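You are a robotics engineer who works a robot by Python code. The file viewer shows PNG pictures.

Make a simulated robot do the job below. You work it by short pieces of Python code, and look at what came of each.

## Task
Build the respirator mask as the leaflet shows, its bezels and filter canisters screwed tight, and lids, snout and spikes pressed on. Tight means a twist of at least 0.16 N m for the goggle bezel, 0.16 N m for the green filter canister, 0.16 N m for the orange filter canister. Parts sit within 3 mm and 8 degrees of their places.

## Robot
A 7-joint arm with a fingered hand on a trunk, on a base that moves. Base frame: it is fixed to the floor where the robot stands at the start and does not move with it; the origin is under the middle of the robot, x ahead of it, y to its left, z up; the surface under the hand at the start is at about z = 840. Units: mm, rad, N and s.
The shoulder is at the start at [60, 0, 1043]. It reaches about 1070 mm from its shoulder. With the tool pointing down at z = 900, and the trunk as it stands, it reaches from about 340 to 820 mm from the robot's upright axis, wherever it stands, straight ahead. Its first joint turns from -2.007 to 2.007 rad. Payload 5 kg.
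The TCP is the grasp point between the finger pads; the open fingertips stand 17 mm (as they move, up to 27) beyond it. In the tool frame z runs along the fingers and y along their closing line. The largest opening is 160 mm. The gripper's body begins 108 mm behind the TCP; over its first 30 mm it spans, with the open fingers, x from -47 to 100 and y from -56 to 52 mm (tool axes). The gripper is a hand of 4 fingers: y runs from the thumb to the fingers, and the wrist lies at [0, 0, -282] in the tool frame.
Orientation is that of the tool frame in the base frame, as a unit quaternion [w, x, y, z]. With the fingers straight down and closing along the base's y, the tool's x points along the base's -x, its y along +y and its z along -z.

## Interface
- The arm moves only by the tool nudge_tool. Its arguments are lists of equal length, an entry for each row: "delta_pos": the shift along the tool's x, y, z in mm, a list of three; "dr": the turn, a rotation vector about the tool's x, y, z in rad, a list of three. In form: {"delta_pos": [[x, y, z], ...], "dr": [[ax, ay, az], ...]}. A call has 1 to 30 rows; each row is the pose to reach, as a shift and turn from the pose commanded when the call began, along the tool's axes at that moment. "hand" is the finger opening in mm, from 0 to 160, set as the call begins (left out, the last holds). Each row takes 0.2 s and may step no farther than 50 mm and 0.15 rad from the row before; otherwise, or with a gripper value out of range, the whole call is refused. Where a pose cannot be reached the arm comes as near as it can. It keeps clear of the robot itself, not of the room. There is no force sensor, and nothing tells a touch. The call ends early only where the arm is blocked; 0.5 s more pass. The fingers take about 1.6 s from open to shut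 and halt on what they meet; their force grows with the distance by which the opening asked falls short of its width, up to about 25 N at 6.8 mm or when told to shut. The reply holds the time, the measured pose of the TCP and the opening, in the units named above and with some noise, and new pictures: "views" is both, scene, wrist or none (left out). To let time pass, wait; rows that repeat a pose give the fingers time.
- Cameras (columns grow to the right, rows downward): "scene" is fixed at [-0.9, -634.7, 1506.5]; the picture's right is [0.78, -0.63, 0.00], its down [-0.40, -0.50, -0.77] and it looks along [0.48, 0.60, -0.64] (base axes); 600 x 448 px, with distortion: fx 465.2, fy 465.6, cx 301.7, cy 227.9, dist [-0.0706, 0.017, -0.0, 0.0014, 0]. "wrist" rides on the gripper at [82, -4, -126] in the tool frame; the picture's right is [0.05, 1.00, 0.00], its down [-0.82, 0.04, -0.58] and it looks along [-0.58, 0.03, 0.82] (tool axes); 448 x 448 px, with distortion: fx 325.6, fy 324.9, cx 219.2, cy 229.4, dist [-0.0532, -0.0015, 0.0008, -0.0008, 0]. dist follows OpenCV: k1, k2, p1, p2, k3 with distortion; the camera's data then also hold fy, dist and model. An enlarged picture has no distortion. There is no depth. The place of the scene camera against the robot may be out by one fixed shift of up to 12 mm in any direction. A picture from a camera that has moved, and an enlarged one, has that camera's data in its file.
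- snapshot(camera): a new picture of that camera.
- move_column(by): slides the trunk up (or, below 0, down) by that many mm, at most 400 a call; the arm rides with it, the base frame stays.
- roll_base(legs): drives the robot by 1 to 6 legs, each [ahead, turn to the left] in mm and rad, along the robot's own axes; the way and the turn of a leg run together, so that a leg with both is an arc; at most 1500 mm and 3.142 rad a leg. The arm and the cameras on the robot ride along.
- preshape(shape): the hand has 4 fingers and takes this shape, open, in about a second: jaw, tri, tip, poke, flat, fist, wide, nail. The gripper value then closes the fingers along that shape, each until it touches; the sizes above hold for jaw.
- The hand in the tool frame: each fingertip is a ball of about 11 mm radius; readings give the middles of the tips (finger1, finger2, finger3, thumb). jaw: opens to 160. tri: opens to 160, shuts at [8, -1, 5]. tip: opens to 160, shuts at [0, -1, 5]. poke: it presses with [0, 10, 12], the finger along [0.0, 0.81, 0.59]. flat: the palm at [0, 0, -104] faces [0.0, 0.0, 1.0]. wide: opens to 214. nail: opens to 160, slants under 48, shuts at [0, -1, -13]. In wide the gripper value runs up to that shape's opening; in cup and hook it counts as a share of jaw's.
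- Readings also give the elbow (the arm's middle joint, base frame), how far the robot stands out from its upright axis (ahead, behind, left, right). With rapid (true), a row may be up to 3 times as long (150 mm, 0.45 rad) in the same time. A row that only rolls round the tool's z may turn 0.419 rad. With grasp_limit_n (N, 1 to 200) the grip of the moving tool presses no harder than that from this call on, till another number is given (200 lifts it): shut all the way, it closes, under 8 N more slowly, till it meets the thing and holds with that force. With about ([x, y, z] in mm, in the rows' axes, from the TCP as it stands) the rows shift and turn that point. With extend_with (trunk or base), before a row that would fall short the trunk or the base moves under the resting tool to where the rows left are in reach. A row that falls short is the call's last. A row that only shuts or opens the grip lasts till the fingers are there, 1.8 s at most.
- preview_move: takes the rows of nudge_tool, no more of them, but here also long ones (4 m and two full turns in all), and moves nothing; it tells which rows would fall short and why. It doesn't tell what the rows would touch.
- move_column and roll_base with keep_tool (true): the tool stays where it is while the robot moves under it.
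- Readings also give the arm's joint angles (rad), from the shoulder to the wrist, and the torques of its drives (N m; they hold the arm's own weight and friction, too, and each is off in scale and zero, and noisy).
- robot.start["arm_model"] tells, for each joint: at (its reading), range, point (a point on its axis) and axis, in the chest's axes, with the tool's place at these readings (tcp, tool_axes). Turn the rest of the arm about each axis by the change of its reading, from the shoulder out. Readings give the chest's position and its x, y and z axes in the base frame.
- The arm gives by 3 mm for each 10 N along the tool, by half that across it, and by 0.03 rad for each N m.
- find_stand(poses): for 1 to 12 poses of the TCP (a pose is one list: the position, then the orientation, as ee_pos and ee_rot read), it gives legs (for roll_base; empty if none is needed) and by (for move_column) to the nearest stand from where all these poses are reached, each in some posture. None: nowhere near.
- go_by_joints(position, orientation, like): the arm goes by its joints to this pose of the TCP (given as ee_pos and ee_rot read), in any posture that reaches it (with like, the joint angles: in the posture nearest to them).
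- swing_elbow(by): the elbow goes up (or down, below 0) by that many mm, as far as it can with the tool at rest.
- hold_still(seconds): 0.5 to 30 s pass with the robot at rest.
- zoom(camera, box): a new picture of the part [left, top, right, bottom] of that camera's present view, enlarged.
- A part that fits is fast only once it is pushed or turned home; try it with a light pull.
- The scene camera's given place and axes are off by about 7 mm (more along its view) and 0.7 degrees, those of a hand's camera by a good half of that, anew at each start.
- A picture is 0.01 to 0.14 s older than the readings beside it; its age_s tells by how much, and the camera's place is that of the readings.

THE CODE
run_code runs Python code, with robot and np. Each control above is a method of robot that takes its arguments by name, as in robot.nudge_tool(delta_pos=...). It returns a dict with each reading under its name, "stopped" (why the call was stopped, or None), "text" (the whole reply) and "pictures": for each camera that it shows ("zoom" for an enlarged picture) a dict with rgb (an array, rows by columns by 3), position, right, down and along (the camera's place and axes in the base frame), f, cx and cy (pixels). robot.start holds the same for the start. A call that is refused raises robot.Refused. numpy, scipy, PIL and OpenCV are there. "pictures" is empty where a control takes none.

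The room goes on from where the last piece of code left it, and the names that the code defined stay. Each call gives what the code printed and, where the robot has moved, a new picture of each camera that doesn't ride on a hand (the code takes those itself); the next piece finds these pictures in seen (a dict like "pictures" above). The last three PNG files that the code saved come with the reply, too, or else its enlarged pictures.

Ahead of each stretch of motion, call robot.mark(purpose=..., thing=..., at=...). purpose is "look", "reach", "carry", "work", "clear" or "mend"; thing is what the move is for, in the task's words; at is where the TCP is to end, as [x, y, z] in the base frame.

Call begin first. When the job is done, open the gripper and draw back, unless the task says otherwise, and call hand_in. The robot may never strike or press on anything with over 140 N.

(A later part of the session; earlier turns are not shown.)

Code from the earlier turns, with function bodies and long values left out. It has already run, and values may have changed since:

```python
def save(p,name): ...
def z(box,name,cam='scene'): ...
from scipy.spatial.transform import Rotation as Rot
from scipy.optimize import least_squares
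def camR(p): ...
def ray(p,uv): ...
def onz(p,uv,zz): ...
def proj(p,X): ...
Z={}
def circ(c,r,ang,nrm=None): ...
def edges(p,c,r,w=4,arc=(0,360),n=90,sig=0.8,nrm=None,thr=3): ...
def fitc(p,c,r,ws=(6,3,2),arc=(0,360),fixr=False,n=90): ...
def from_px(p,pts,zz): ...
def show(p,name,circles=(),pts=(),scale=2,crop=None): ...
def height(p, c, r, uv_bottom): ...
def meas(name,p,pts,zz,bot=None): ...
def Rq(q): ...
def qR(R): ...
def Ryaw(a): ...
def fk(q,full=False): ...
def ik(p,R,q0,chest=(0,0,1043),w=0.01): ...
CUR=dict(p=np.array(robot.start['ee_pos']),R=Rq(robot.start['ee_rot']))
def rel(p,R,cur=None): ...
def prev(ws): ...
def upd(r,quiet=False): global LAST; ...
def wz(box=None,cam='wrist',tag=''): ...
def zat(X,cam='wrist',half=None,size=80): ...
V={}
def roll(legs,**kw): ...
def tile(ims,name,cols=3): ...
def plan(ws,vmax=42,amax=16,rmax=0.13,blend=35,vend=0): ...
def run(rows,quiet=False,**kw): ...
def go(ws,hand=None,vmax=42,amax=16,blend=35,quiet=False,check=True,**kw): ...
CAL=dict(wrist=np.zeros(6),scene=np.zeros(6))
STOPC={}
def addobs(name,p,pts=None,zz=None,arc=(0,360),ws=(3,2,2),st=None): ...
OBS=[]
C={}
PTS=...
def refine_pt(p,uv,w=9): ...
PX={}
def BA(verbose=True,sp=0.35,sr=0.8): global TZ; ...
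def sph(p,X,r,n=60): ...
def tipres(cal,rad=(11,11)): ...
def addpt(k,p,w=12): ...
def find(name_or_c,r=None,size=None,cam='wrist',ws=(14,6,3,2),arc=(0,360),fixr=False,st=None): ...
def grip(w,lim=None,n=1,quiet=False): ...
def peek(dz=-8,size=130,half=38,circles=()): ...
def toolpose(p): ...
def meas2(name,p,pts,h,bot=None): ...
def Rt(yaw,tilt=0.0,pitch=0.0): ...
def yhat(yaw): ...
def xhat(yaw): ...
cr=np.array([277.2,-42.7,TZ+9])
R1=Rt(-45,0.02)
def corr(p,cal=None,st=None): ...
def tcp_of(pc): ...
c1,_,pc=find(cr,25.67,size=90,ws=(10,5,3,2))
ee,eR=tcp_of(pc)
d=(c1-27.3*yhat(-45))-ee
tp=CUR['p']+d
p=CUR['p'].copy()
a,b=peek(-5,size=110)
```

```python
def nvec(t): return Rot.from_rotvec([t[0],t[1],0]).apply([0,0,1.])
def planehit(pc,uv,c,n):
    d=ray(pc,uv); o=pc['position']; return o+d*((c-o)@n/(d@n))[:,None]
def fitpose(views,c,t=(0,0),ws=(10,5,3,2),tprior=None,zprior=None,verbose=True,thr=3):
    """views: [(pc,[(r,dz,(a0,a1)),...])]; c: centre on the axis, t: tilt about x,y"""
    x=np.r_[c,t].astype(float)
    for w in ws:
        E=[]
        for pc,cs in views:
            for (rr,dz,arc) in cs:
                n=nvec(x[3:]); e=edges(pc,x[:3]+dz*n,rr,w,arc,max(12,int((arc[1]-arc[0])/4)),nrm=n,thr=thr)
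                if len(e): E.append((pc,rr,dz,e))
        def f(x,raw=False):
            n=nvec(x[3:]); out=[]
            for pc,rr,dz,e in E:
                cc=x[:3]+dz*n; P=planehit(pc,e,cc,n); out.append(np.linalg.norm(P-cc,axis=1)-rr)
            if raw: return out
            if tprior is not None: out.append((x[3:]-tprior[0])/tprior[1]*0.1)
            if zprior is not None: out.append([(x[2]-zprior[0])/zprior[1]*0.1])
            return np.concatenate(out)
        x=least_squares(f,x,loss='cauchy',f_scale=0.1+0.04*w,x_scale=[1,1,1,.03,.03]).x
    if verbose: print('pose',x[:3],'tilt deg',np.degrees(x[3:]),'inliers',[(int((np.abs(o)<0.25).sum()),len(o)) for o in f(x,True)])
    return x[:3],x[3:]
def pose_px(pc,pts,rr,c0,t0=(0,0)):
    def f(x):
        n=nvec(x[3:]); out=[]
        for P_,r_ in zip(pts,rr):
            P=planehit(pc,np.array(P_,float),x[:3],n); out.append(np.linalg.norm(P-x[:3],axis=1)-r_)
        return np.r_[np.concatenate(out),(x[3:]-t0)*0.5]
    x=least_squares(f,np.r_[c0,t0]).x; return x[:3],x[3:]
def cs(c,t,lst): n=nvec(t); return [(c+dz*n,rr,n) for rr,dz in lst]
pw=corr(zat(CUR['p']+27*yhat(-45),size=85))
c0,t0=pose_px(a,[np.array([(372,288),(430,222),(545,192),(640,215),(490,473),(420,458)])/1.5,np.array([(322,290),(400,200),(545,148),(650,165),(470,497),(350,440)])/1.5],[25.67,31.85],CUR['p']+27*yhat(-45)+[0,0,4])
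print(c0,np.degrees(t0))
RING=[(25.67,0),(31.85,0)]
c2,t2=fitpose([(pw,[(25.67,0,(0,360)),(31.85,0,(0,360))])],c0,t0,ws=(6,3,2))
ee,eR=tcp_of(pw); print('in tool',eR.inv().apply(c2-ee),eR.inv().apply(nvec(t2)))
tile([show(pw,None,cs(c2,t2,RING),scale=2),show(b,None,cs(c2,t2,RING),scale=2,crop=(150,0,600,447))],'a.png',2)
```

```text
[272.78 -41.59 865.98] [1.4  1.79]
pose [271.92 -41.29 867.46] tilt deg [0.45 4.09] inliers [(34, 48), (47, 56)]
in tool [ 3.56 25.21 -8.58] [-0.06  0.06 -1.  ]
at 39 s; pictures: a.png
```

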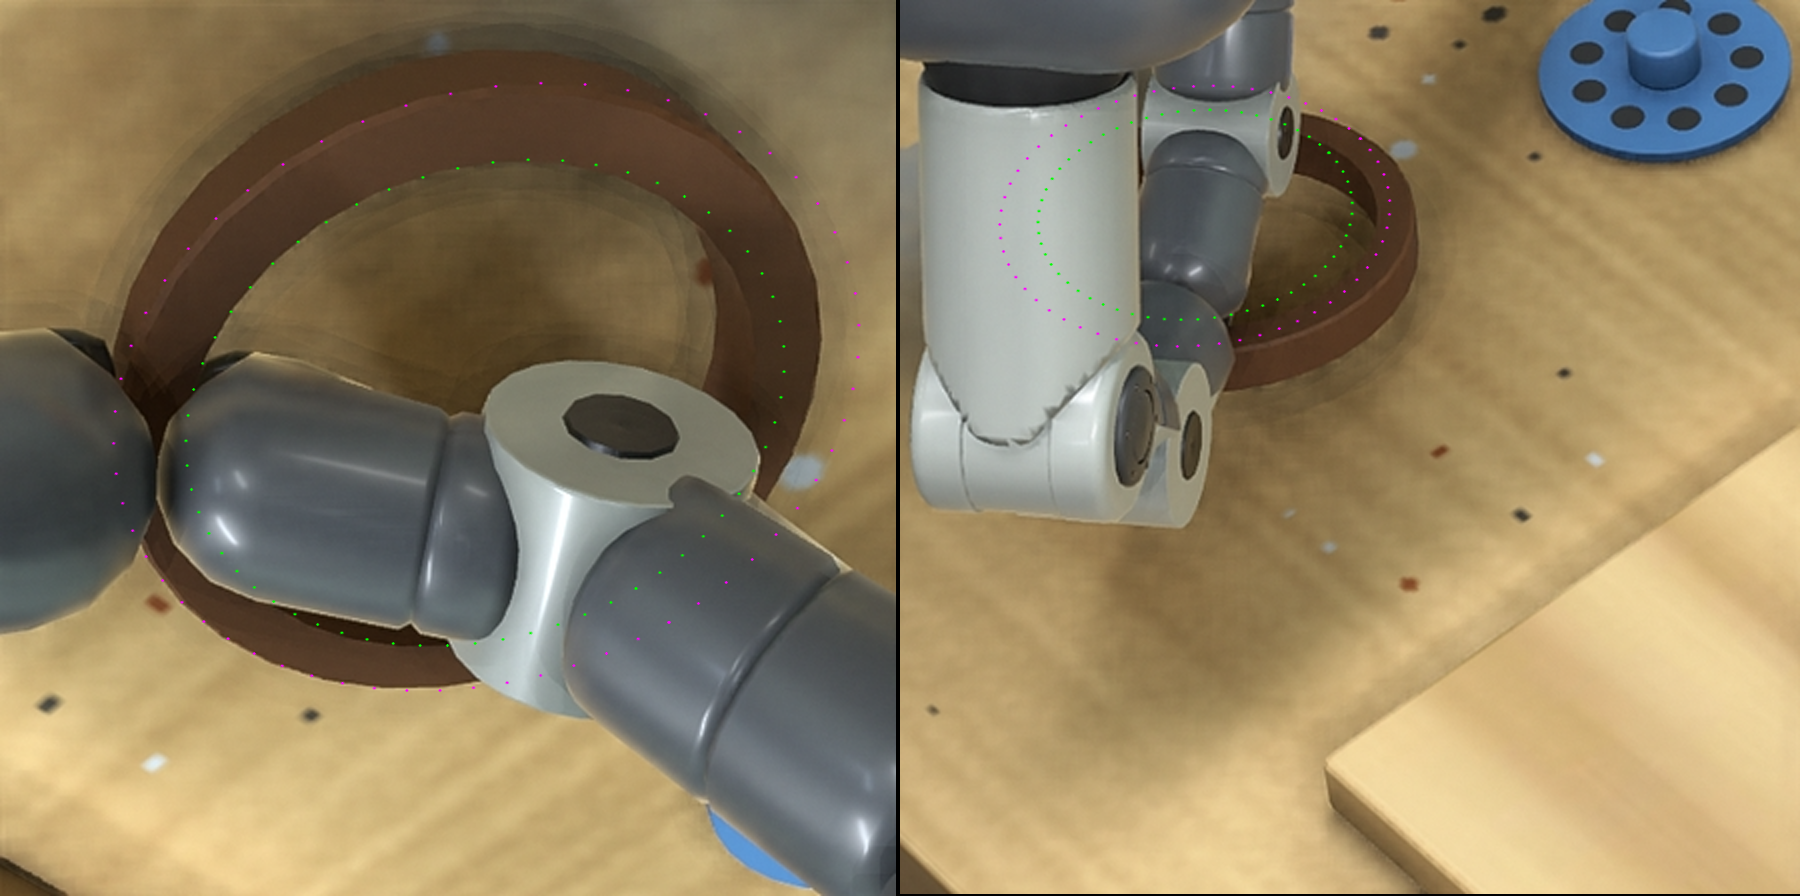

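```python
I=np.array([(215,335),(300,240),(420,178),(530,160),(640,185),(727,260),(750,350),(420,646),(320,625)])/2
O=np.array([(150,330),(220,215),(340,130),(500,85),(640,98),(760,175),(818,300),(803,430),(400,687),(250,650),(170,585)])/2
c0,t0=pose_px(pw,[I,O],[25.67,31.85],c2); print(c0,np.degrees(t0))
c2,t2=fitpose([(pw,[(25.67,0,(0,360)),(31.85,0,(0,360))])],c0,t0,ws=(3,2,2))
ee,eR=tcp_of(pw); print('in tool',eR.inv().apply(c2-ee),eR.inv().apply(nvec(t2)))
tile([show(pw,None,cs(c2,t2,RING+[(31.85,-9)]),scale=2),show(b,None,cs(c2,t2,RING+[(31.85,-9)]),scale=2,crop=(150,0,600,447))],'a.png',2)
```

```text
[274.84 -43.08 861.5 ] [-3.87  2.86]
pose [274.28 -43.11 862.11] tilt deg [-3.39  3.56] inliers [(48, 65), (60, 67)]
in tool [ 0.61 25.48 -3.22] [-0.    0.11 -0.99]
at 39 s; pictures: a.png
```

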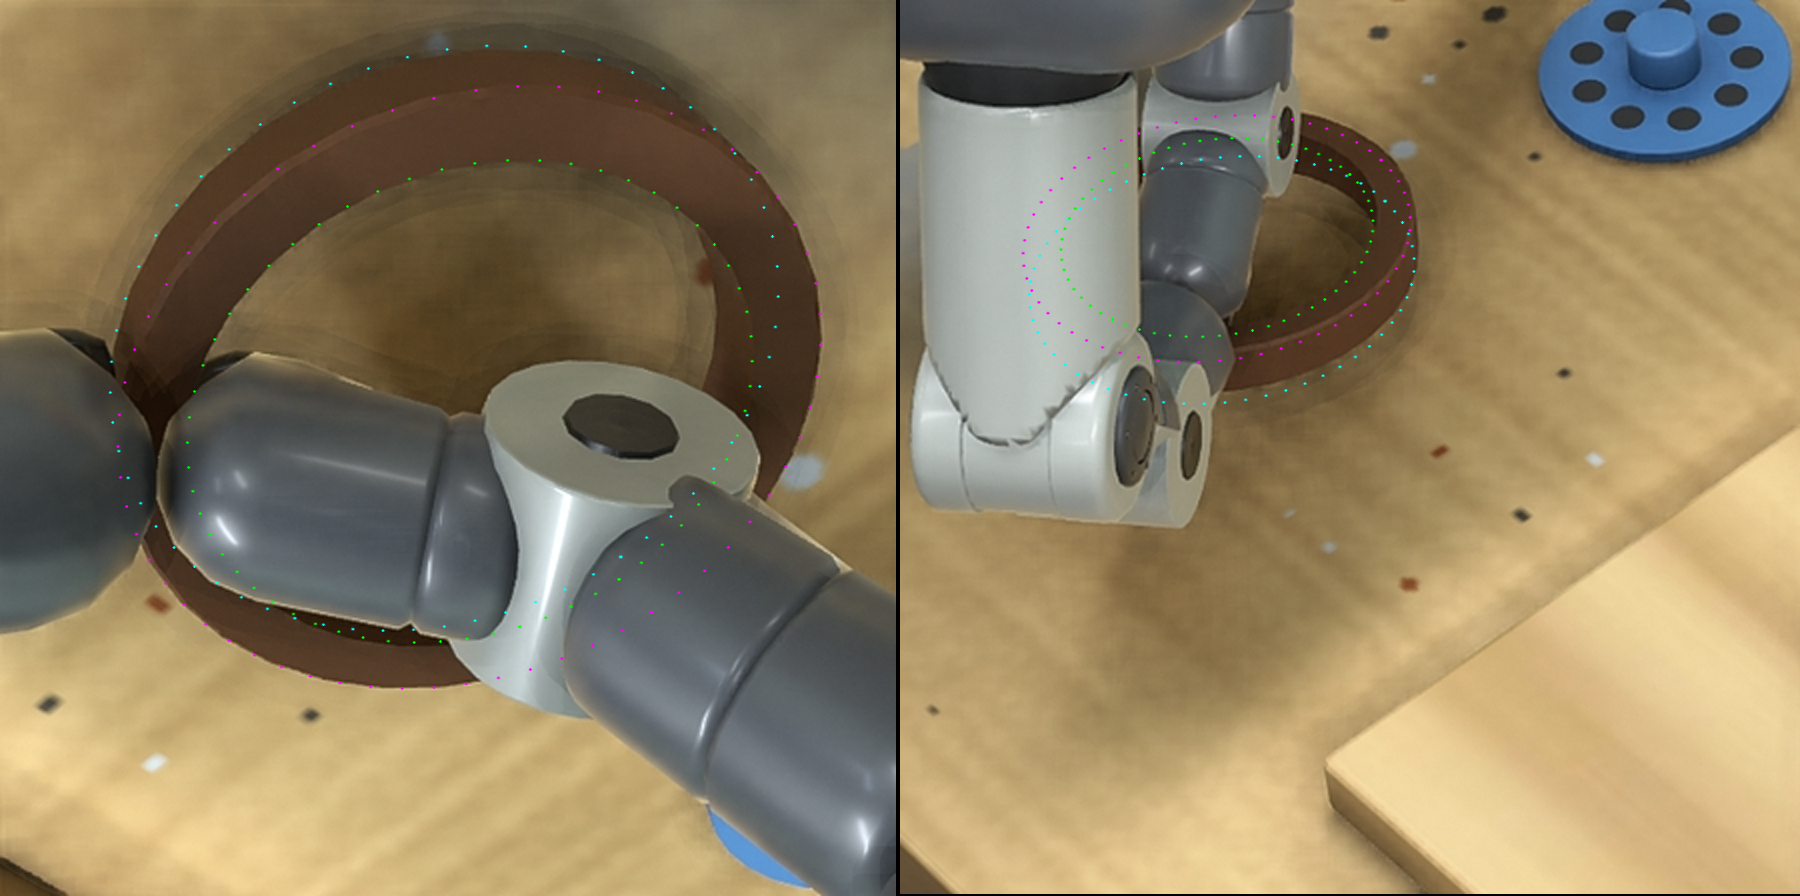

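```python
g=C['gogL'].copy()
tp=g[:3]-25.5*yhat(-45); tp[2]=957
p=CUR['p']
r=go([([p[0]+15,p[1]-20,965],R1),([tp[0],tp[1],975],R1),(tp,R1)],vmax=40,amax=14,blend=50)
pw=corr(zat(CUR['p']+25*yhat(-45)+[0,0,-6],size=100)); ps=corr(zat(g[:3],'scene',half=38))
ee,eR=tcp_of(pw)
c0=ee+eR.apply([0.6,25.5,-3.2]); n=eR.apply([0,0.11,-0.99]); t0=np.array([-n[1],n[0]])
tile([show(pw,None,cs(c0,t0,RING)+[(g[:3],g[3])],scale=2),show(ps,None,cs(c0,t0,RING)+[(g[:3],g[3])],scale=2,crop=(75,0,525,447))],'a.png',2)
show(corr(wz()),'b.png',[(C[k][:3],C[k][3]) for k in C])
```

```text
t 41.9 stop None pos [423.3, -239.6, 955.2] err [-0.55 -1.34 -1.8 ] rot(mrad) [-2.43  0.62  1.34] grip 0.0
   tips [[30.3, 110.1, -2.9], [-0.3, 8.9, -11.5], [-30.2, 109.9, -2.5], [0.3, -13.8, -14.1]] 
   q [0.347, 0.421, -0.131, 1.623, -0.279, 1.292, -1.649] tau [-0.38, -22.44, -1.99, -11.01, 0.26, 0.18, -0.19]
at 42 s; pictures: scene, a.png, b.png
```

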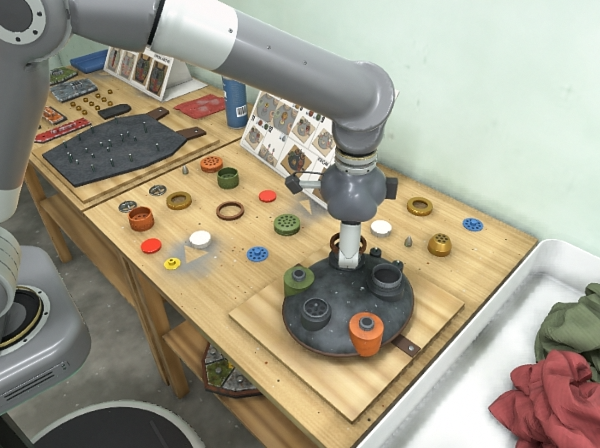

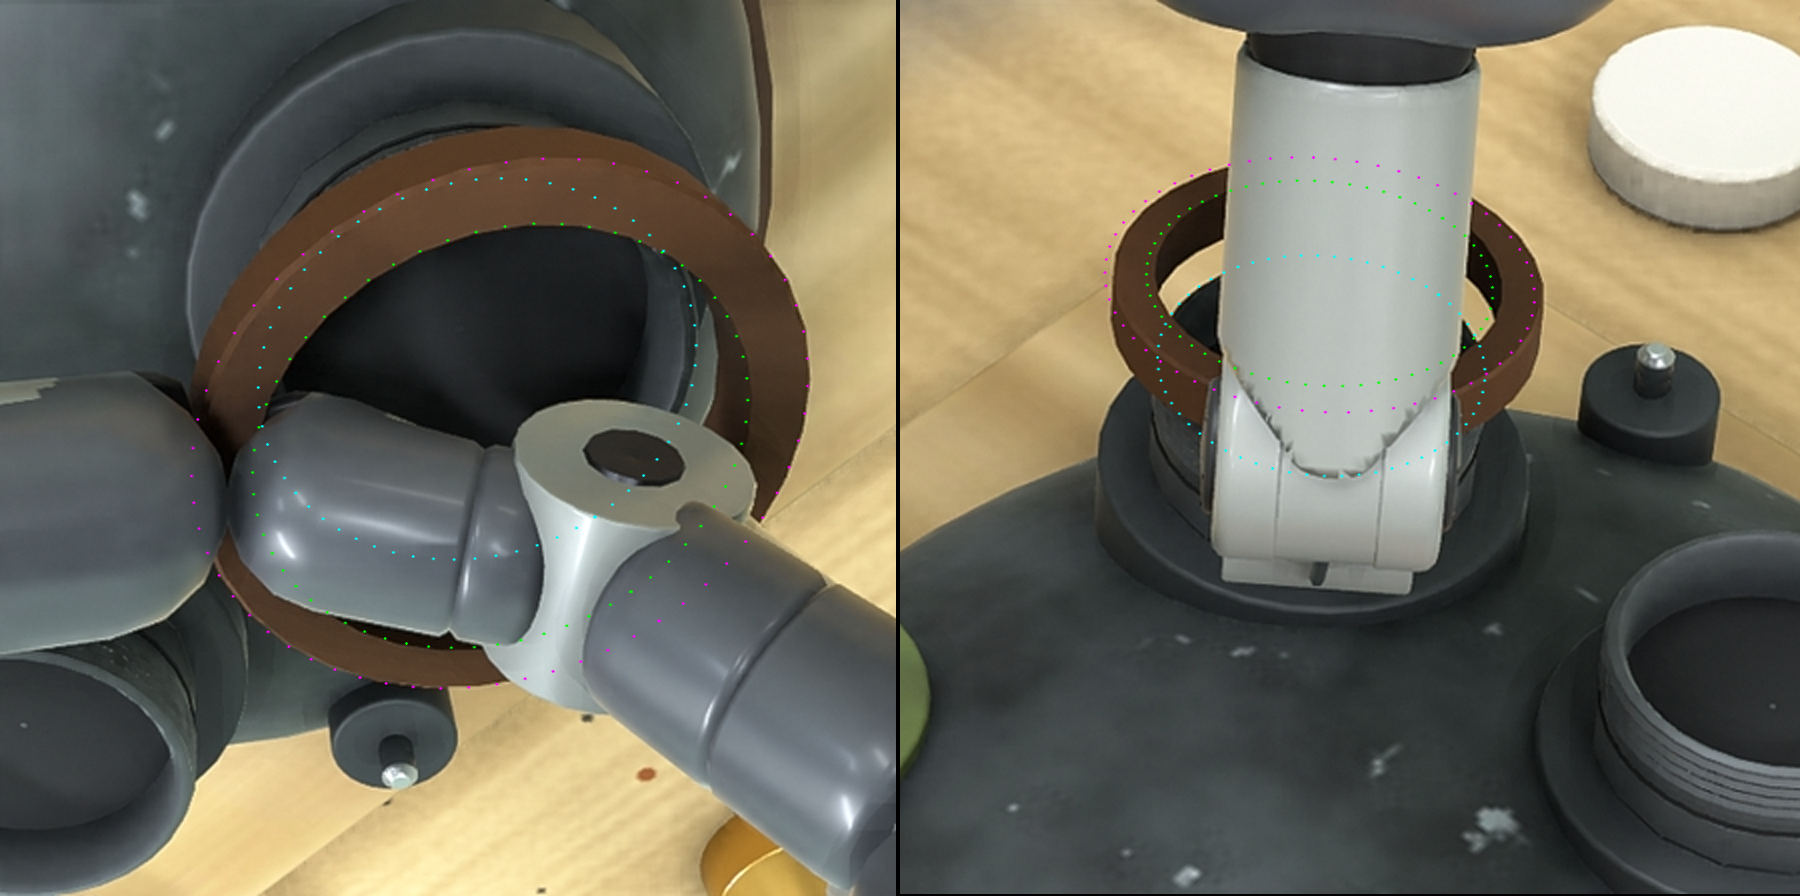

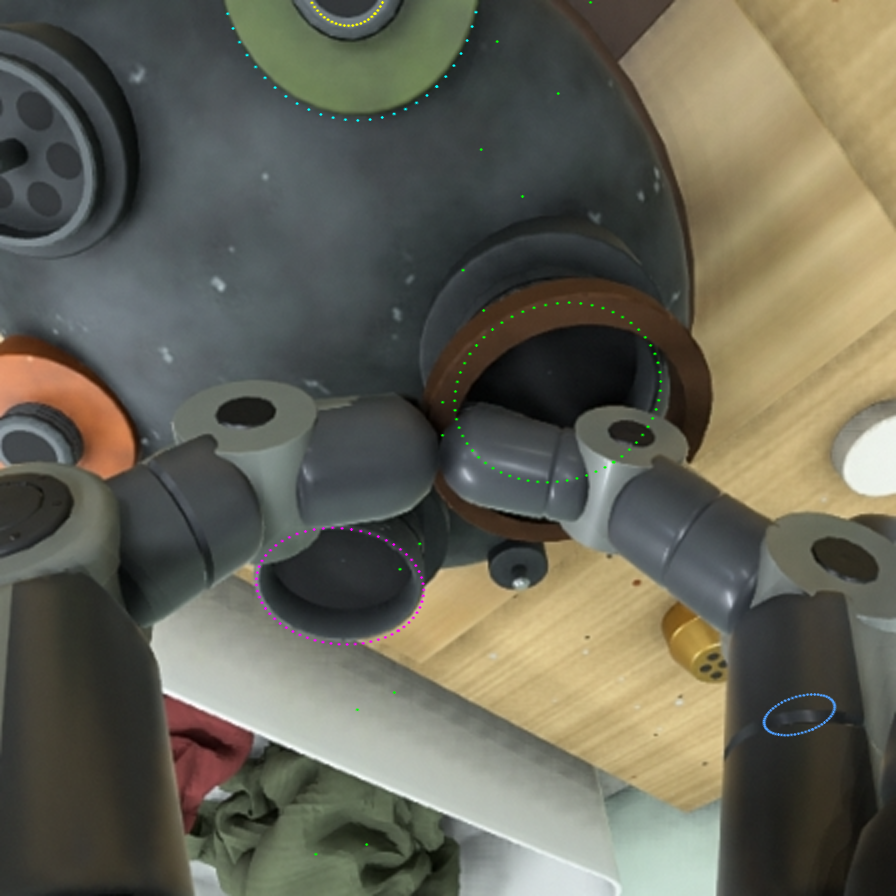

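```python
del C['ringA_i']; keepA=[o for o in OBS if o[0]=='ringA_i']
C['ringA_i']=np.array([281.44,-22.92,849.24,25.675])
V[9]=dict(full=wz(),main=pw['raw'])
V[9]['gogR']=zat(C['gogR'][:3],size=65); V[9]['grn']=wz([110,0,245,135]); V[9]['sno']=wz([0,5,130,135]); V[9]['org']=wz([0,160,90,250]); V[9]['pinL']=wz([222,245,298,321])
tile([V[9][k]['rgb'] for k in ['gogR','grn','sno','org','pinL']]+[V[1]['pinR']['rgb']],'a.png')
```

```text
at 42 s; pictures: a.png
```

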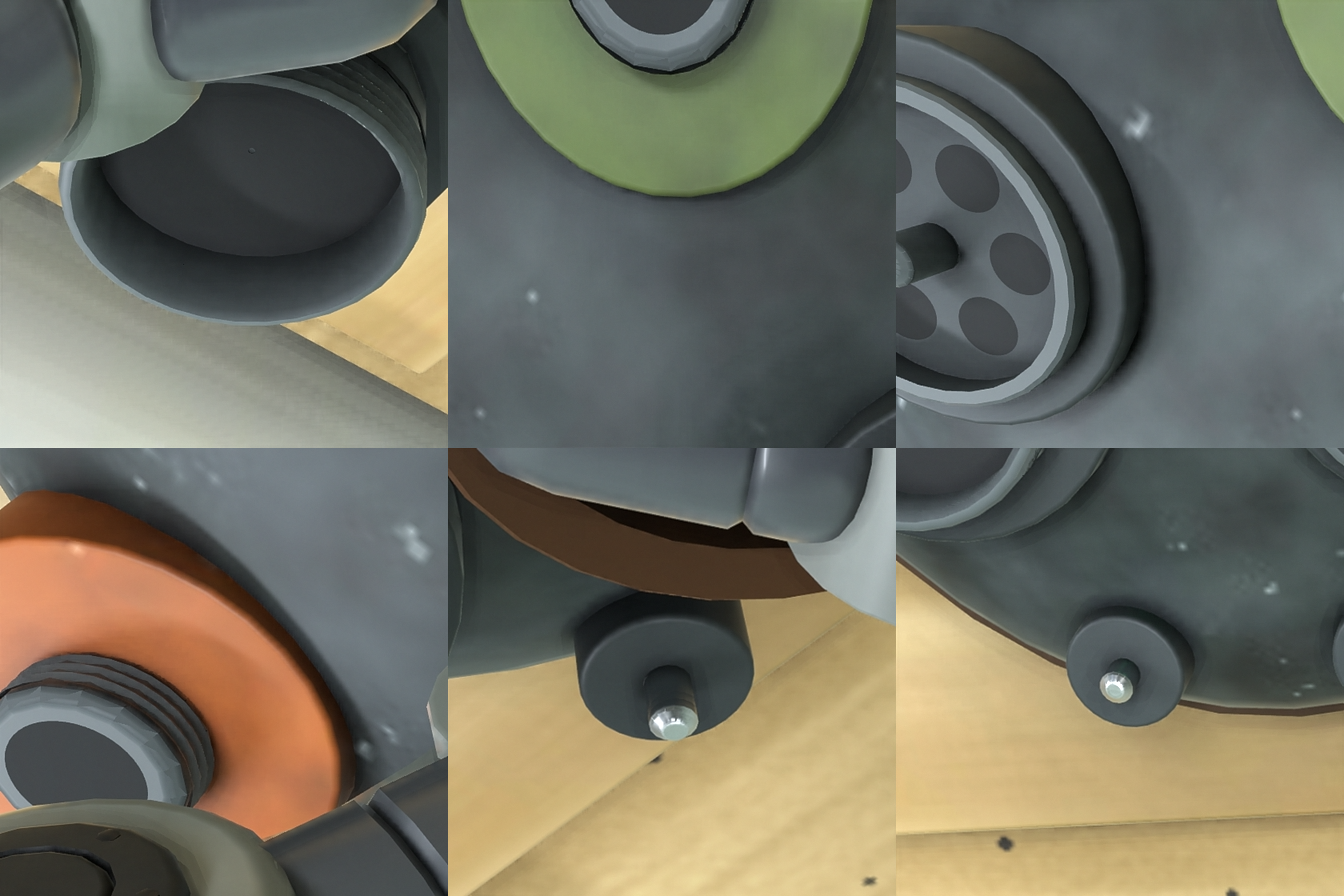

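```python
def addpx(name,p,pts,zz=None,tol=2.0):
    """edge points near hand-picked ones only"""
    pc=corr(p); pts=np.array(pts,float)
    c,r=from_px(pc,pts,zz if zz else C[name][2])
    P=onz(pc,pts,c[2]); an=np.degrees(np.unwrap(np.arctan2(P[:,1]-c[1],P[:,0]-c[0]))); arc=(an.min(),an.max())
    c,r,e,m=fitc(pc,c,r,ws=(2.5,2),arc=arc,n=50)
    if name not in C: C[name]=np.r_[c,r]
    OBS.append((name,p,e)); print(name,p['cam'],p.get('stop'),c,'D %.2f n %d res %.2f'%(2*r,len(e),m))
addpx('gogR',V[9]['gogR'],[(61,180),(70,230),(120,284),(190,316),(260,325),(340,310),(400,266),(421,205),(400,147),(345,102)])
addpx('grn',V[9]['grn'],[(22,10),(45,90),(110,160),(230,196),(330,165),(395,90),(419,10)])
addpx('grn_h',V[9]['grn'],[(160,3),(180,25),(215,35),(245,24),(265,3)])
addpx('sno_i',V[9]['sno'],[(5,106),(60,130),(120,195),(152,270),(152,330),(125,372),(75,391),(10,380)],925)
addobs('sno_i',Z['m2'],[(197,293),(264,343),(331,293),(264,241)])
addobs('sno_i',Z['m3'],[(32,103),(97,152),(165,103),(97,51)])
addpx('org_h',V[9]['org'],[(15,345),(5,310),(20,282),(55,273),(105,285),(138,315),(147,345)],924)
addobs('org_h',Z['m3'],[(368,187),(399,164),(430,187),(399,211)])
addpx('shL',V[9]['main'],np.array([(192,260),(215,180),(280,100),(380,45),(470,32),(560,47),(630,85)])/2,922)
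addpx('shL',V[1]['gogL'],[(60,330),(32,220),(40,130),(80,55),(150,5)])
addpx('shL',Z['m1'],[(82,150),(95,187),(140,215),(195,226),(255,212),(290,182),(301,150)])
PTS['cL'][1].append((V[9]['main'],refine_pt(V[9]['main'],(231,163),5)))
PTS['cR'][1].append((V[9]['gogR'],np.array([251.5,150.])))
PTS['pinL']=(925,[(V[1]['pinL'],np.array([223.,242])),(Z['m1'],np.array([365.,95])),(V[9]['pinL'],np.array([225.5,279]))])
PTS['pinR']=(925,[(V[1]['pinR'],np.array([218.,240])),(Z['m1'],np.array([496.,173]))])
BA(True,sp=0.7)
```

```text
gogR wrist 25 [ 450.18 -304.88  942.1 ] D 49.14 n 46 res 0.06
grn wrist 25 [ 348.13 -197.85  914.26] D 53.18 n 40 res 0.11
grn_h wrist 25 [ 347.76 -197.56  923.8 ] D 15.94 n 49 res 0.00
sno_i wrist 25 [ 319.8  -276.97  925.  ] D 36.22 n 50 res 0.02
sno_i scene None [ 322.06 -275.8   925.  ] D 35.92 n 90 res 0.03
sno_i scene None [ 322.05 -275.85  925.  ] D 35.94 n 90 res 0.02
org_h wrist 25 [ 364.33 -346.44  924.  ] D 15.93 n 50 res 0.01
org_h scene None [ 365.15 -347.6   924.  ] D 15.94 n 90 res 0.02
shL wrist 25 [ 440.66 -219.67  922.  ] D 64.94 n 48 res 0.05
shL wrist 1 [ 444.89 -218.78  922.  ] D 69.17 n 36 res 0.08
shL scene None [ 441.83 -220.4   922.  ] D 65.47 n 49 res 0.06
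wrist [ 0.47 -3.2  -4.16 -2.52  2.77  7.22] [1.32 2.14 1.93 0.57 0.64 0.71] 
scene [-3.52  0.47  3.32  4.59 10.6   1.18] 
table 840.22 +- 0.20 cost 513.412651877018
   ringA_i wrist 2 rms mm 0.05
   ringA_i scene None rms mm 0.07
   blueA wrist 2 rms mm 0.05
   blueA wrist 1 rms mm 0.10
   blueA scene None rms mm 0.07
   grn wrist 2 rms mm 0.19
   grn scene None rms mm 0.22
   grn_h wrist 2 rms mm 0.04
   grn_h scene None rms mm 0.10
   bezB_i wrist 0 rms mm 0.09
   bezB_i wrist 1 rms mm 0.09
   bezB_i wrist 2 rms mm 0.09
   bezB_i scene None rms mm 0.08
   blueB wrist 0 rms mm 0.05
   blueB wrist 1 rms mm 0.07
   blueB wrist 2 rms mm 0.08
   gogL wrist 1 rms mm 0.13
   gogL scene None rms mm 0.18
   gogR wrist 1 rms mm 0.14
   gogR scene None rms mm 0.16
   ringA_i wrist 3 rms mm 0.05
   blueA wrist 3 rms mm 0.04
   ringA_i wrist 4 rms mm 0.05
   blueA wrist 4 rms mm 0.04
   gogR wrist 25 rms mm 0.10
   grn wrist 25 rms mm 0.20
   grn_h wrist 25 rms mm 0.03
   sno_i wrist 25 rms mm 0.03
   sno_i scene None rms mm 0.04
   sno_i scene None rms mm 0.05
   org_h wrist 25 rms mm 0.01
   org_h scene None rms mm 0.04
   shL wrist 25 rms mm 0.26
   shL wrist 1 rms mm 0.47
   shL scene None rms mm 0.33
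   cR wrist 1 [0.17 1.44]
   pinL wrist 1 [-212.32  -90.55]
   pinL scene None [17.15 -0.83]
bezB_i [ 746.75 -146.71  853.63] D 35.83  h 13.40
blueA [366.3  -38.38 843.13] D 44.58  h 2.90
blueB [ 793.67 -261.78  843.46] D 44.71  h 3.23
gogL [ 441.66 -219.96  942.1 ] D 49.16  h 101.88
gogR [ 451.1  -305.33  942.06] D 49.11  h 101.84
grn [ 348.9  -198.15  913.95] D 53.34  h 73.73
grn_h [ 348.68 -197.91  923.74] D 15.86  h 83.52
org_h [ 365.17 -347.08  923.79] D 15.98  h 83.57
ringA_i [281.64 -22.63 849.23] D 51.29  h 9.01
shL [ 442.55 -219.84  921.75] D 66.21  h 81.53
sno_i [ 321.13 -276.41  926.56] D 35.82  h 86.34
cL [ 441.48 -220.05  930.93]
cR [ 451.09 -305.35  930.86]
snoutT [ 670.89 -264.1   870.51]
pinL [ 478.36 -260.1   951.84]
pinR [ 511.49 -280.9   915.2 ]
stop 0 [-0.12 -0.06 -0.02  0.12  0.04 -0.19]
stop 1 [ 0.84  0.57 -0.9  -1.14 -0.02  0.14]
stop 2 [-0.36 -1.1   0.88  0.16 -0.26 -0.3 ]
stop 3 [-0.05  0.1  -0.05  0.59  0.36  0.13]
stop 4 [ 0.02  0.05 -0.08 -0.86  0.22 -0.31]
stop 25 [-0.01  0.18  0.19  0.52 -0.3   0.23]
at 42 s; pictures: none, as the robot has not moved
```

```python
PTS['pinR'][1].append(PTS['pinL'][1].pop()); del PX['pinL']
SH=C['shL'].copy(); OBS[:]=[o for o in OBS if o[0]!='shL']; del C['shL']
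BA(False,sp=0.7)
for k in C: print(k,C[k][:3],'D %.2f'%(2*C[k][3]))
for k in ['cL','cR','pinL','pinR']: print(k,PX[k])
print(STOPC)
pw=corr(V[9]['main'],st=STOPC[25])
c2,t2=fitpose([(pw,[(25.67,0,(0,360)),(31.85,0,(0,360))])],c0+STOPC[25][3:],t0,ws=(3,2,2))
ee,eR=tcp_of(pw); ee=ee+STOPC[25][3:]; print('tcp-cmd',ee-CUR['p'],'in tool',eR.inv().apply(c2-ee),eR.inv().apply(nvec(t2)))
cb=c2-8.2*nvec(t2); d=cb-C['gogL'][:3]
print('bottom centre - neck: along xhat',d@xhat(-45),'yhat',d@yhat(-45),'z',d[2])
show(pw,'a.png',cs(c2,t2,RING+[(31.85,-8.2)])+[(C['gogL'][:3],C['gogL'][3])],scale=2)
```

```text
wrist [ 0.35 -2.83 -3.9  -2.57  2.78  7.31] [1.36 2.08 1.93 0.56 0.65 0.72] 
scene [-2.65  0.38  3.36  4.7  11.4   1.5 ] 
table 840.22 +- 0.20 cost 32.746264303086846
blueA [366.42 -38.31 843.1 ] D 44.60
grn [ 348.98 -198.18  913.86] D 53.33
grn_h [ 348.78 -197.95  923.64] D 15.88
bezB_i [ 746.81 -146.6   853.67] D 35.82
blueB [ 793.75 -261.63  843.43] D 44.70
gogL [ 441.93 -219.85  941.78] D 49.20
gogR [ 451.2  -305.35  941.87] D 49.07
ringA_i [281.74 -22.58 849.19] D 51.31
sno_i [ 321.2  -276.41  926.4 ] D 35.82
org_h [ 365.22 -347.05  923.6 ] D 15.96
cL [ 441.71 -220.    930.66]
cR [ 451.17 -305.3   930.69]
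pinL [ 506.46 -230.91  914.6 ]
pinR [ 511.86 -280.69  914.87]
{0: array([-0.12, -0.08,  0.01,  0.13,  0.02, -0.21]), 1: array([ 0.41,  0.92, -0.85, -0.94,  0.07,  0.15]), 2: array([-0.17, -1.12,  1.07,  0.14, -0.35, -0.23]), 3: array([-0.04,  0.07,  0.  ,  0.57,  0.38,  0.22]), 4: array([ 0.01,  0.03, -0.04, -0.87,  0.25, -0.24]), 25: array([-0.01,  0.08, -0.  ,  0.5 , -0.36,  0.04])}
pose [ 441.63 -219.85  958.88] tilt deg [-3.51  3.98] inliers [(53, 74), (62, 70)]
tcp-cmd [-0.16 -0.12 -1.83] in tool [ 0.39 25.86 -3.19] [-0.01  0.11 -0.99]
bottom centre - neck: along xhat -0.2604707431256947 yhat -0.9715543696318574 z 8.93335453506404
at 42 s; pictures: a.png
```

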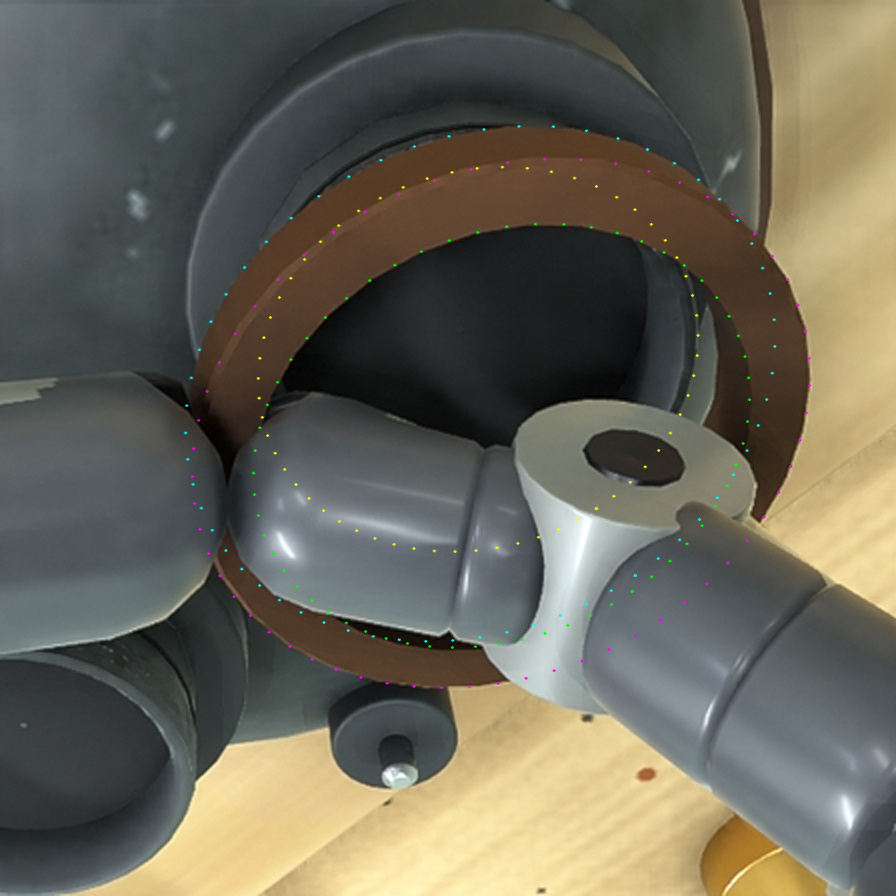

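```python
p=CUR['p']+0.26*xhat(-45)
rows=[(p+1.3*yhat(-45)+[0,0,-2.5],R1),(p+1.6*yhat(-45)+[0,0,-5.5],R1),(p+1.5*yhat(-45)+[0,0,-8.5],R1),(p+1.1*yhat(-45)+[0,0,-10.5],R1)]
r=run(rows)
def locate(items,x0=None,ws=(8,4,2),verbose=True,rot=False):
    """stop correction (camera shift) from known circles: items=[(raw picture,name or (x,y,z,r),arc)]"""
    x=np.zeros(6) if x0 is None else np.array(x0,float)
    for w in ws:
        E=[]
        for p,k,arc in items:
            c=C[k] if isinstance(k,str) else np.array(k); e=edges(corr(p,st=x),c[:3],c[3],w,arc,max(12,int((arc[1]-arc[0])/4)))
            if len(e): E.append((p,c,e))
        def f(x,raw=False):
            out=[np.linalg.norm(onz(corr(p,st=x),e,c[2]).reshape(-1,3)[:,:2]-c[:2],axis=1)-c[3] for p,c,e in E]
            if raw: return out
            return np.r_[np.concatenate(out),x[:3]/1.0*0.1,x[3:]/1.0*0.1]
        x=least_squares(f,x,loss='cauchy',f_scale=0.1+0.03*w).x
    if verbose: print('locate',x,[(int((np.abs(o)<0.2).sum()),len(o)) for o in f(x,True)])
    return x
raw=zat(CUR['p']+25*yhat(-45)+[0,0,-4],size=100)
st=locate([(zat(C['gogR'][:3],size=65),'gogR',(-200,30)),(zat(C['grn_h'][:3],half=60),'grn_h',(0,360)),(zat(C['org_h'][:3],half=50),'org_h',(0,360)),(zat(C['sno_i'][:3],half=70),'sno_i',(0,360))])
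pw=corr(raw,st=st); ee,eR=tcp_of(pw); ee=ee+st[3:]
c2,t2=fitpose([(pw,[(25.67,0,(0,360)),(31.85,0,(0,360))])],ee+eR.apply([0.39,25.86,-3.19]),t2,ws=(4,3,2))
print('tcp-cmd',ee-CUR['p'],'in tool',eR.inv().apply(c2-ee),eR.inv().apply(nvec(t2)))
cb=c2-8.2*nvec(t2); d=cb-C['gogL'][:3]
print('bottom centre - neck: along xhat',d@xhat(-45),'yhat',d@yhat(-45),'z',d[2])
ps=corr(zat(g[:3],'scene',half=38))
tile([show(pw,None,cs(c2,t2,RING)+[(C['gogL'][:3],C['gogL'][3])],scale=2),show(ps,None,scale=2,crop=(75,0,525,447))],'a.png',2)
```

```text
t 43.0 stop None pos [425.7, -237.9, 946.2] err [ 0.89 -0.23 -0.3 ] rot(mrad) [ 1.27 -0.9  -0.49] grip 0.0
   tips [[30.3, 110.1, -2.9], [-0.3, 8.9, -11.5], [-29.6, 109.5, -3.9], [0.3, -13.8, -14.1]] 
   q [0.347, 0.435, -0.129, 1.63, -0.269, 1.267, -1.641] tau [0.13, -21.61, -1.73, -10.76, 0.21, -0.03, -0.12]
locate [ 0.18 -7.44 -1.33  0.71 -0.43  0.35] [(31, 47), (18, 18), (21, 22), (35, 35)]
pose [ 443.3  -219.79  951.19] tilt deg [-0.37  2.87] inliers [(49, 68), (60, 70)]
tcp-cmd [ 0.81 -0.55 -0.66] in tool [ 0.48 25.64 -4.82] [-0.03  0.06 -1.  ]
bottom centre - neck: along xhat 0.678321629523764 yhat 0.6865986989313176 z 1.2147331848844942
at 43 s; pictures: scene, a.png
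```

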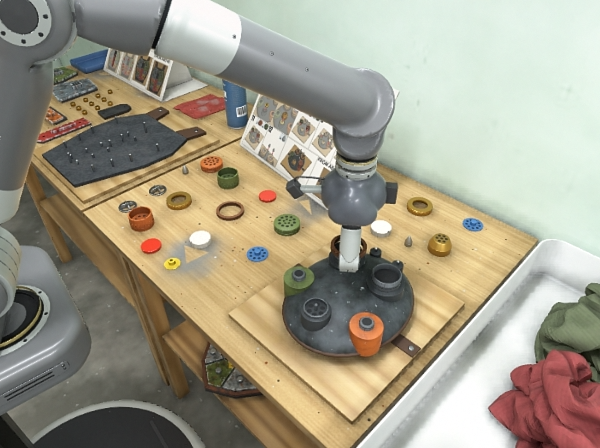

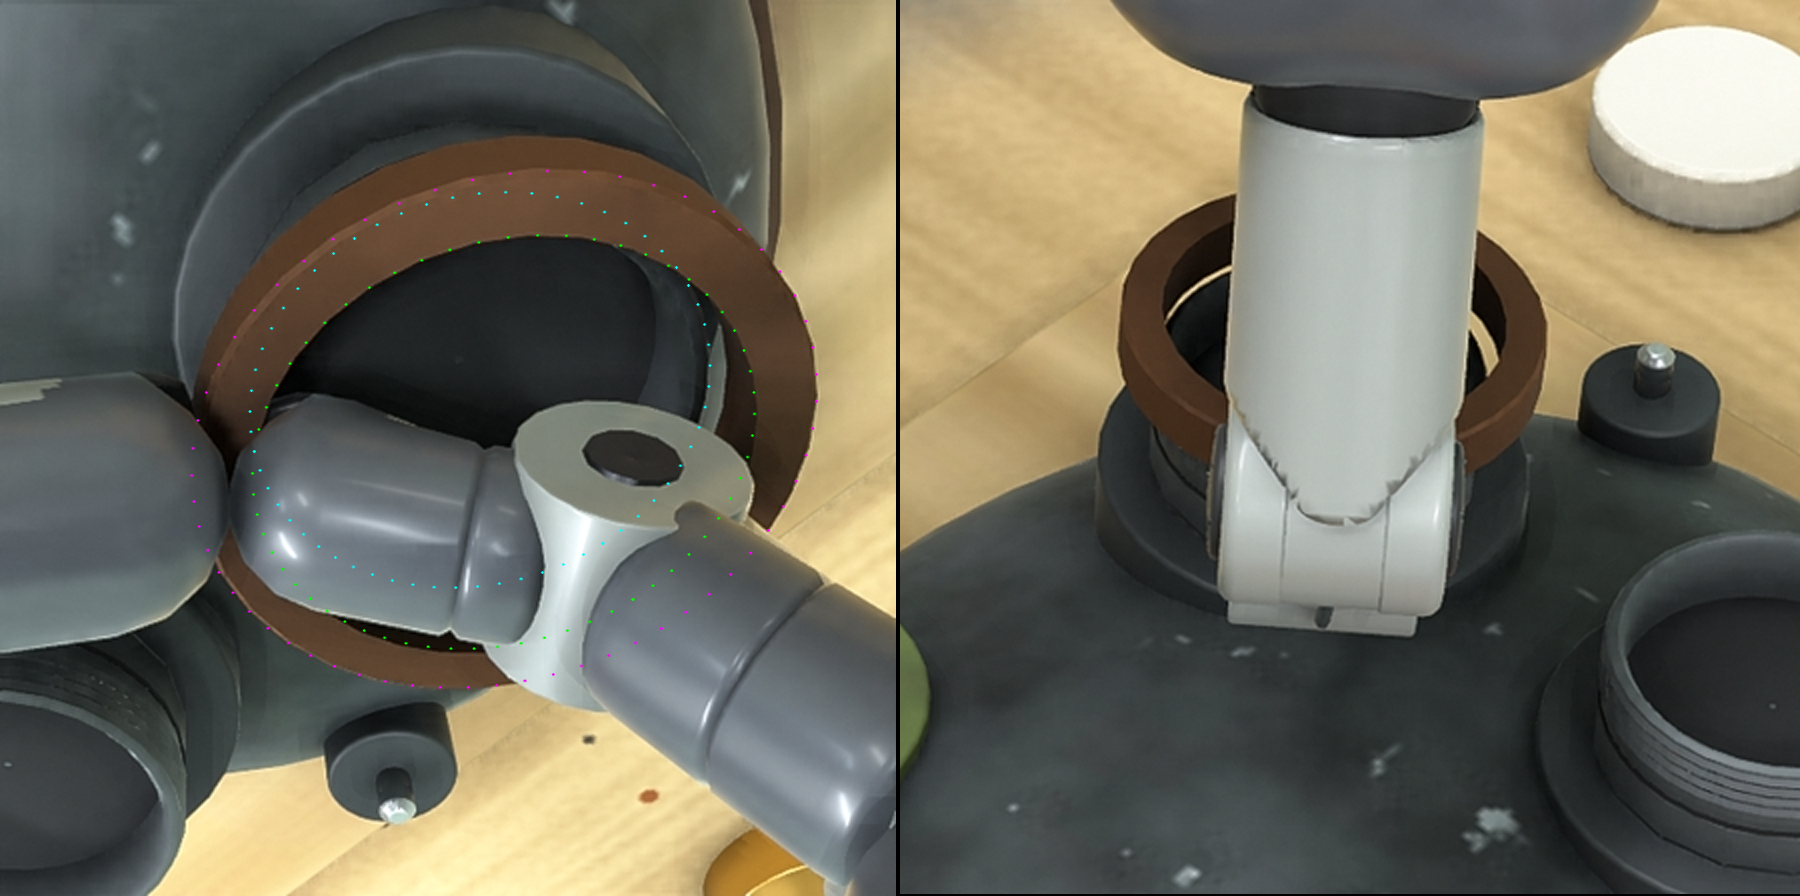

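```python
p=CUR['p']
r=run([(p-0.9*xhat(-45)-0.3*yhat(-45)+[0,0,-0.3],R1),(p-1.0*xhat(-45)-0.4*yhat(-45)+[0,0,-1.2],R1)])
def ringcheck(gk,yaw,items,tin=(0.39,25.86,-3.19),t0=None):
    global c2,t2
    raw=zat(CUR['p']+25*yhat(yaw)+[0,0,-4],size=100)
    st=locate(items())
    pw=corr(raw,st=st); ee,eR=tcp_of(pw); ee=ee+st[3:]
    c2,t2=fitpose([(pw,[(25.67,0,(0,360)),(31.85,0,(0,360))])],ee+eR.apply(tin),t2 if t0 is None else t0,ws=(6,4,3,2))
    print('tcp-cmd',ee-CUR['p'],'in tool',eR.inv().apply(c2-ee),eR.inv().apply(nvec(t2)))
    cb=c2-8.2*nvec(t2); d=cb-C[gk][:3]
    print('bottom centre - neck: along xhat',d@xhat(yaw),'yhat',d@yhat(yaw),'z',d[2])
    ps=corr(zat(C[gk][:3],'scene',half=38))
    tile([show(pw,None,cs(c2,t2,RING)+[(C[gk][:3],C[gk][3])],scale=2),show(ps,None,[(C[gk][:3],C[gk][3])],scale=2,crop=(75,0,525,447))],'a.png',2)
    return d
itL=lambda:[(zat(C['gogR'][:3],size=65),'gogR',(-200,30)),(zat(C['grn_h'][:3],half=60),'grn_h',(0,360)),(zat(C['org_h'][:3],half=50),'org_h',(0,360)),(zat(C['sno_i'][:3],half=70),'sno_i',(0,360))]
d=ringcheck('gogL',-45,itL,(0.48,25.64,-4.3))
```

```text
t 43.7 stop None pos [424.9, -239.2, 943.9] err [ 1.08 -1.96 -1.4 ] rot(mrad) [ 0.19  1.72 -0.48] grip 0.0
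   tips [[30.3, 110.1, -2.9], [-0.3, 8.9, -11.5], [-29.6, 109.5, -3.9], [0.3, -13.8, -14.1]] 
   q [0.347, 0.435, -0.129, 1.634, -0.267, 1.26, -1.639] tau [-0.4, -22.38, -1.2, -12.35, 0.25, 0.26, -0.23]
locate [-26.88 -34.56  14.87  -1.06  -0.53  -2.48] [(37, 46), (7, 7), (15, 17), (33, 34)]
pose [ 440.25 -220.85  945.28] tilt deg [-1.42  1.98] inliers [(53, 73), (58, 65)]
tcp-cmd [-0.91 -2.45 -5.05] in tool [ 1.01 25.68 -4.53] [-0.01  0.06 -1.  ]
bottom centre - neck: along xhat -0.531465655783884 yhat -2.240438657474495 z -4.698603162495488
at 44 s; pictures: scene, a.png
```

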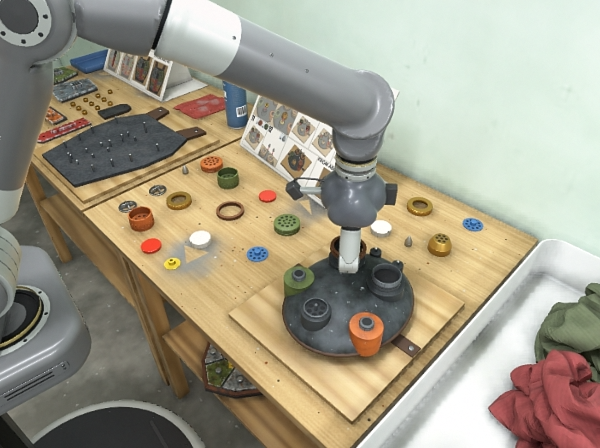

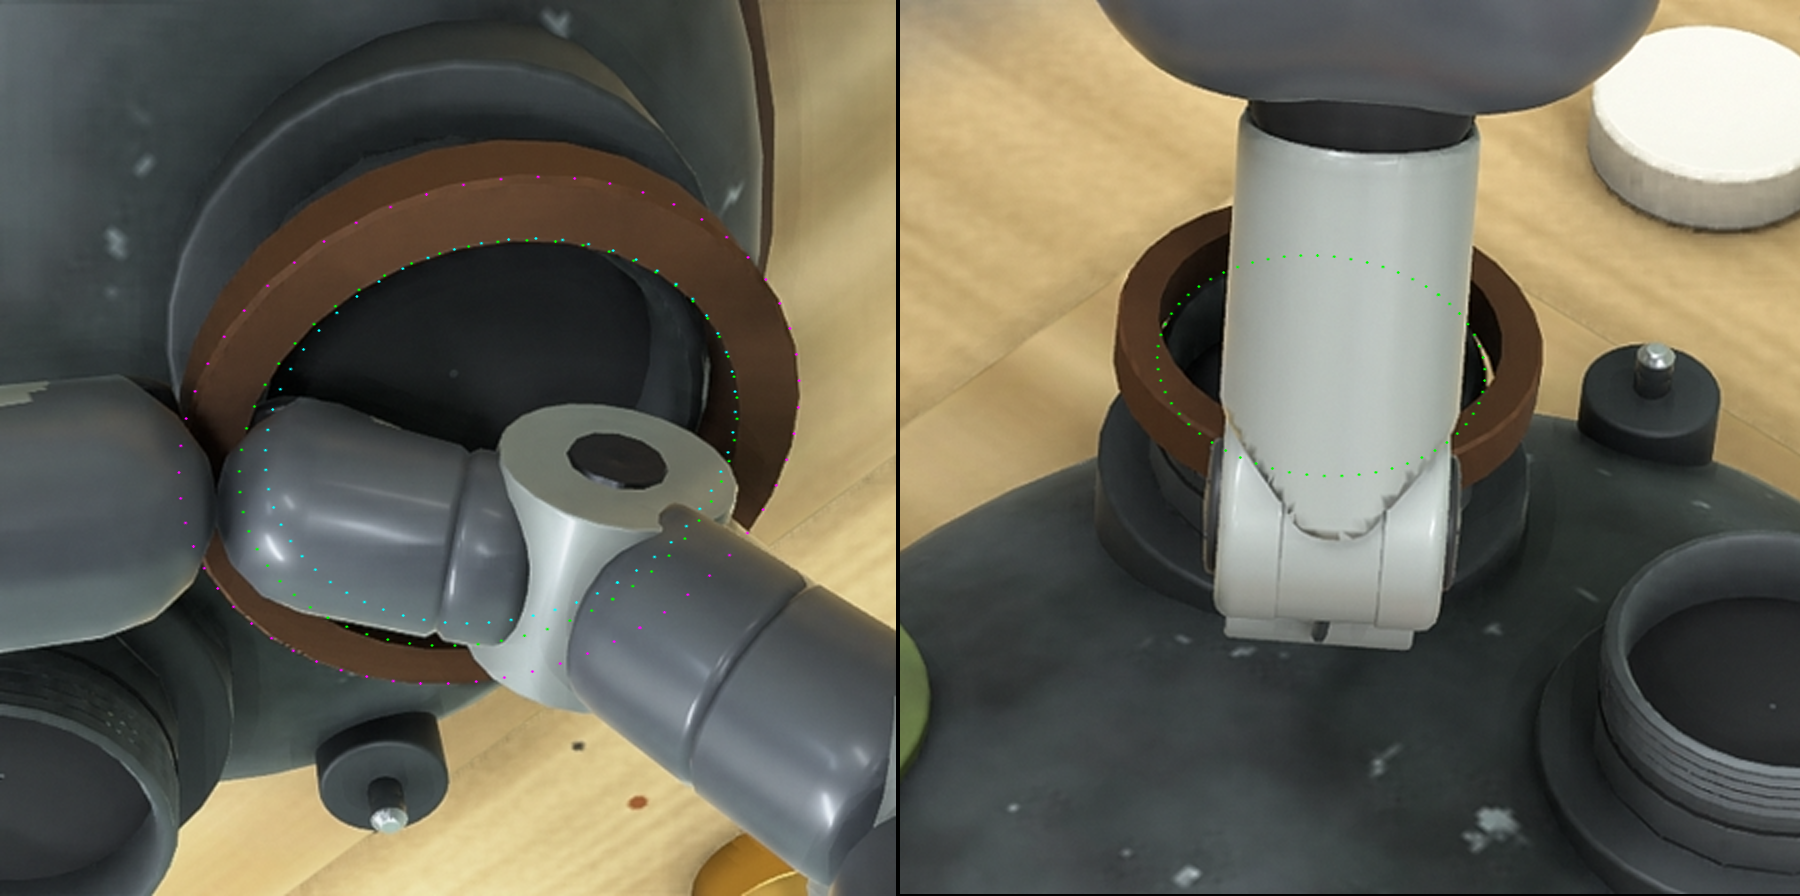

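```python
def rob(d,s): return np.sign(d)*np.sqrt(np.log1p((d/s)**2))
def locate(items,x0=None,ws=(14,7,3,2),verbose=True,pts=()):
    x=np.zeros(6) if x0 is None else np.array(x0,float)
    for w in ws:
        E=[]
        for p,k,arc in items:
            c=C[k] if isinstance(k,str) else np.array(k); e=edges(corr(p,st=x),c[:3],c[3],w,arc,max(12,int((arc[1]-arc[0])/4)))
            if len(e)>3: E.append((p,c,e))
        def f(x,raw=False):
            out=[np.linalg.norm(onz(corr(p,st=x),e,c[2]).reshape(-1,3)[:,:2]-c[:2],axis=1)-c[3] for p,c,e in E]
            if raw: return out
            ex=[(proj(corr(p,st=x),X)-uv)/0.8 for p,X,uv in pts]
            return np.r_[rob(np.concatenate(out),0.08+0.04*w)*0.7,x[:3]/0.6,x[3:]/1.0,np.concatenate(ex) if ex else []]
        x=least_squares(f,x).x
    if verbose: print('locate',x,[(int((np.abs(o)<0.2).sum()),len(o)) for o in f(x,True)])
    return x
d=ringcheck('gogL',-45,itL,(0.48,25.64,-4.3))
```

```text
locate [ 0.07 -0.46 -0.48  1.    0.75  0.77] [(40, 43), (22, 22), (16, 18), (35, 35)]
pose [ 442.71 -219.93  948.49] tilt deg [0.17 3.93] inliers [(52, 71), (63, 70)]
tcp-cmd [ 1.15 -1.16 -1.8 ] in tool [ 0.47 25.7  -4.48] [-0.05  0.07 -1.  ]
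bottom centre - neck: along xhat 0.19925957748761233 yhat 0.1107382936971193 z -1.478285856850789
at 44 s; pictures: a.png
```

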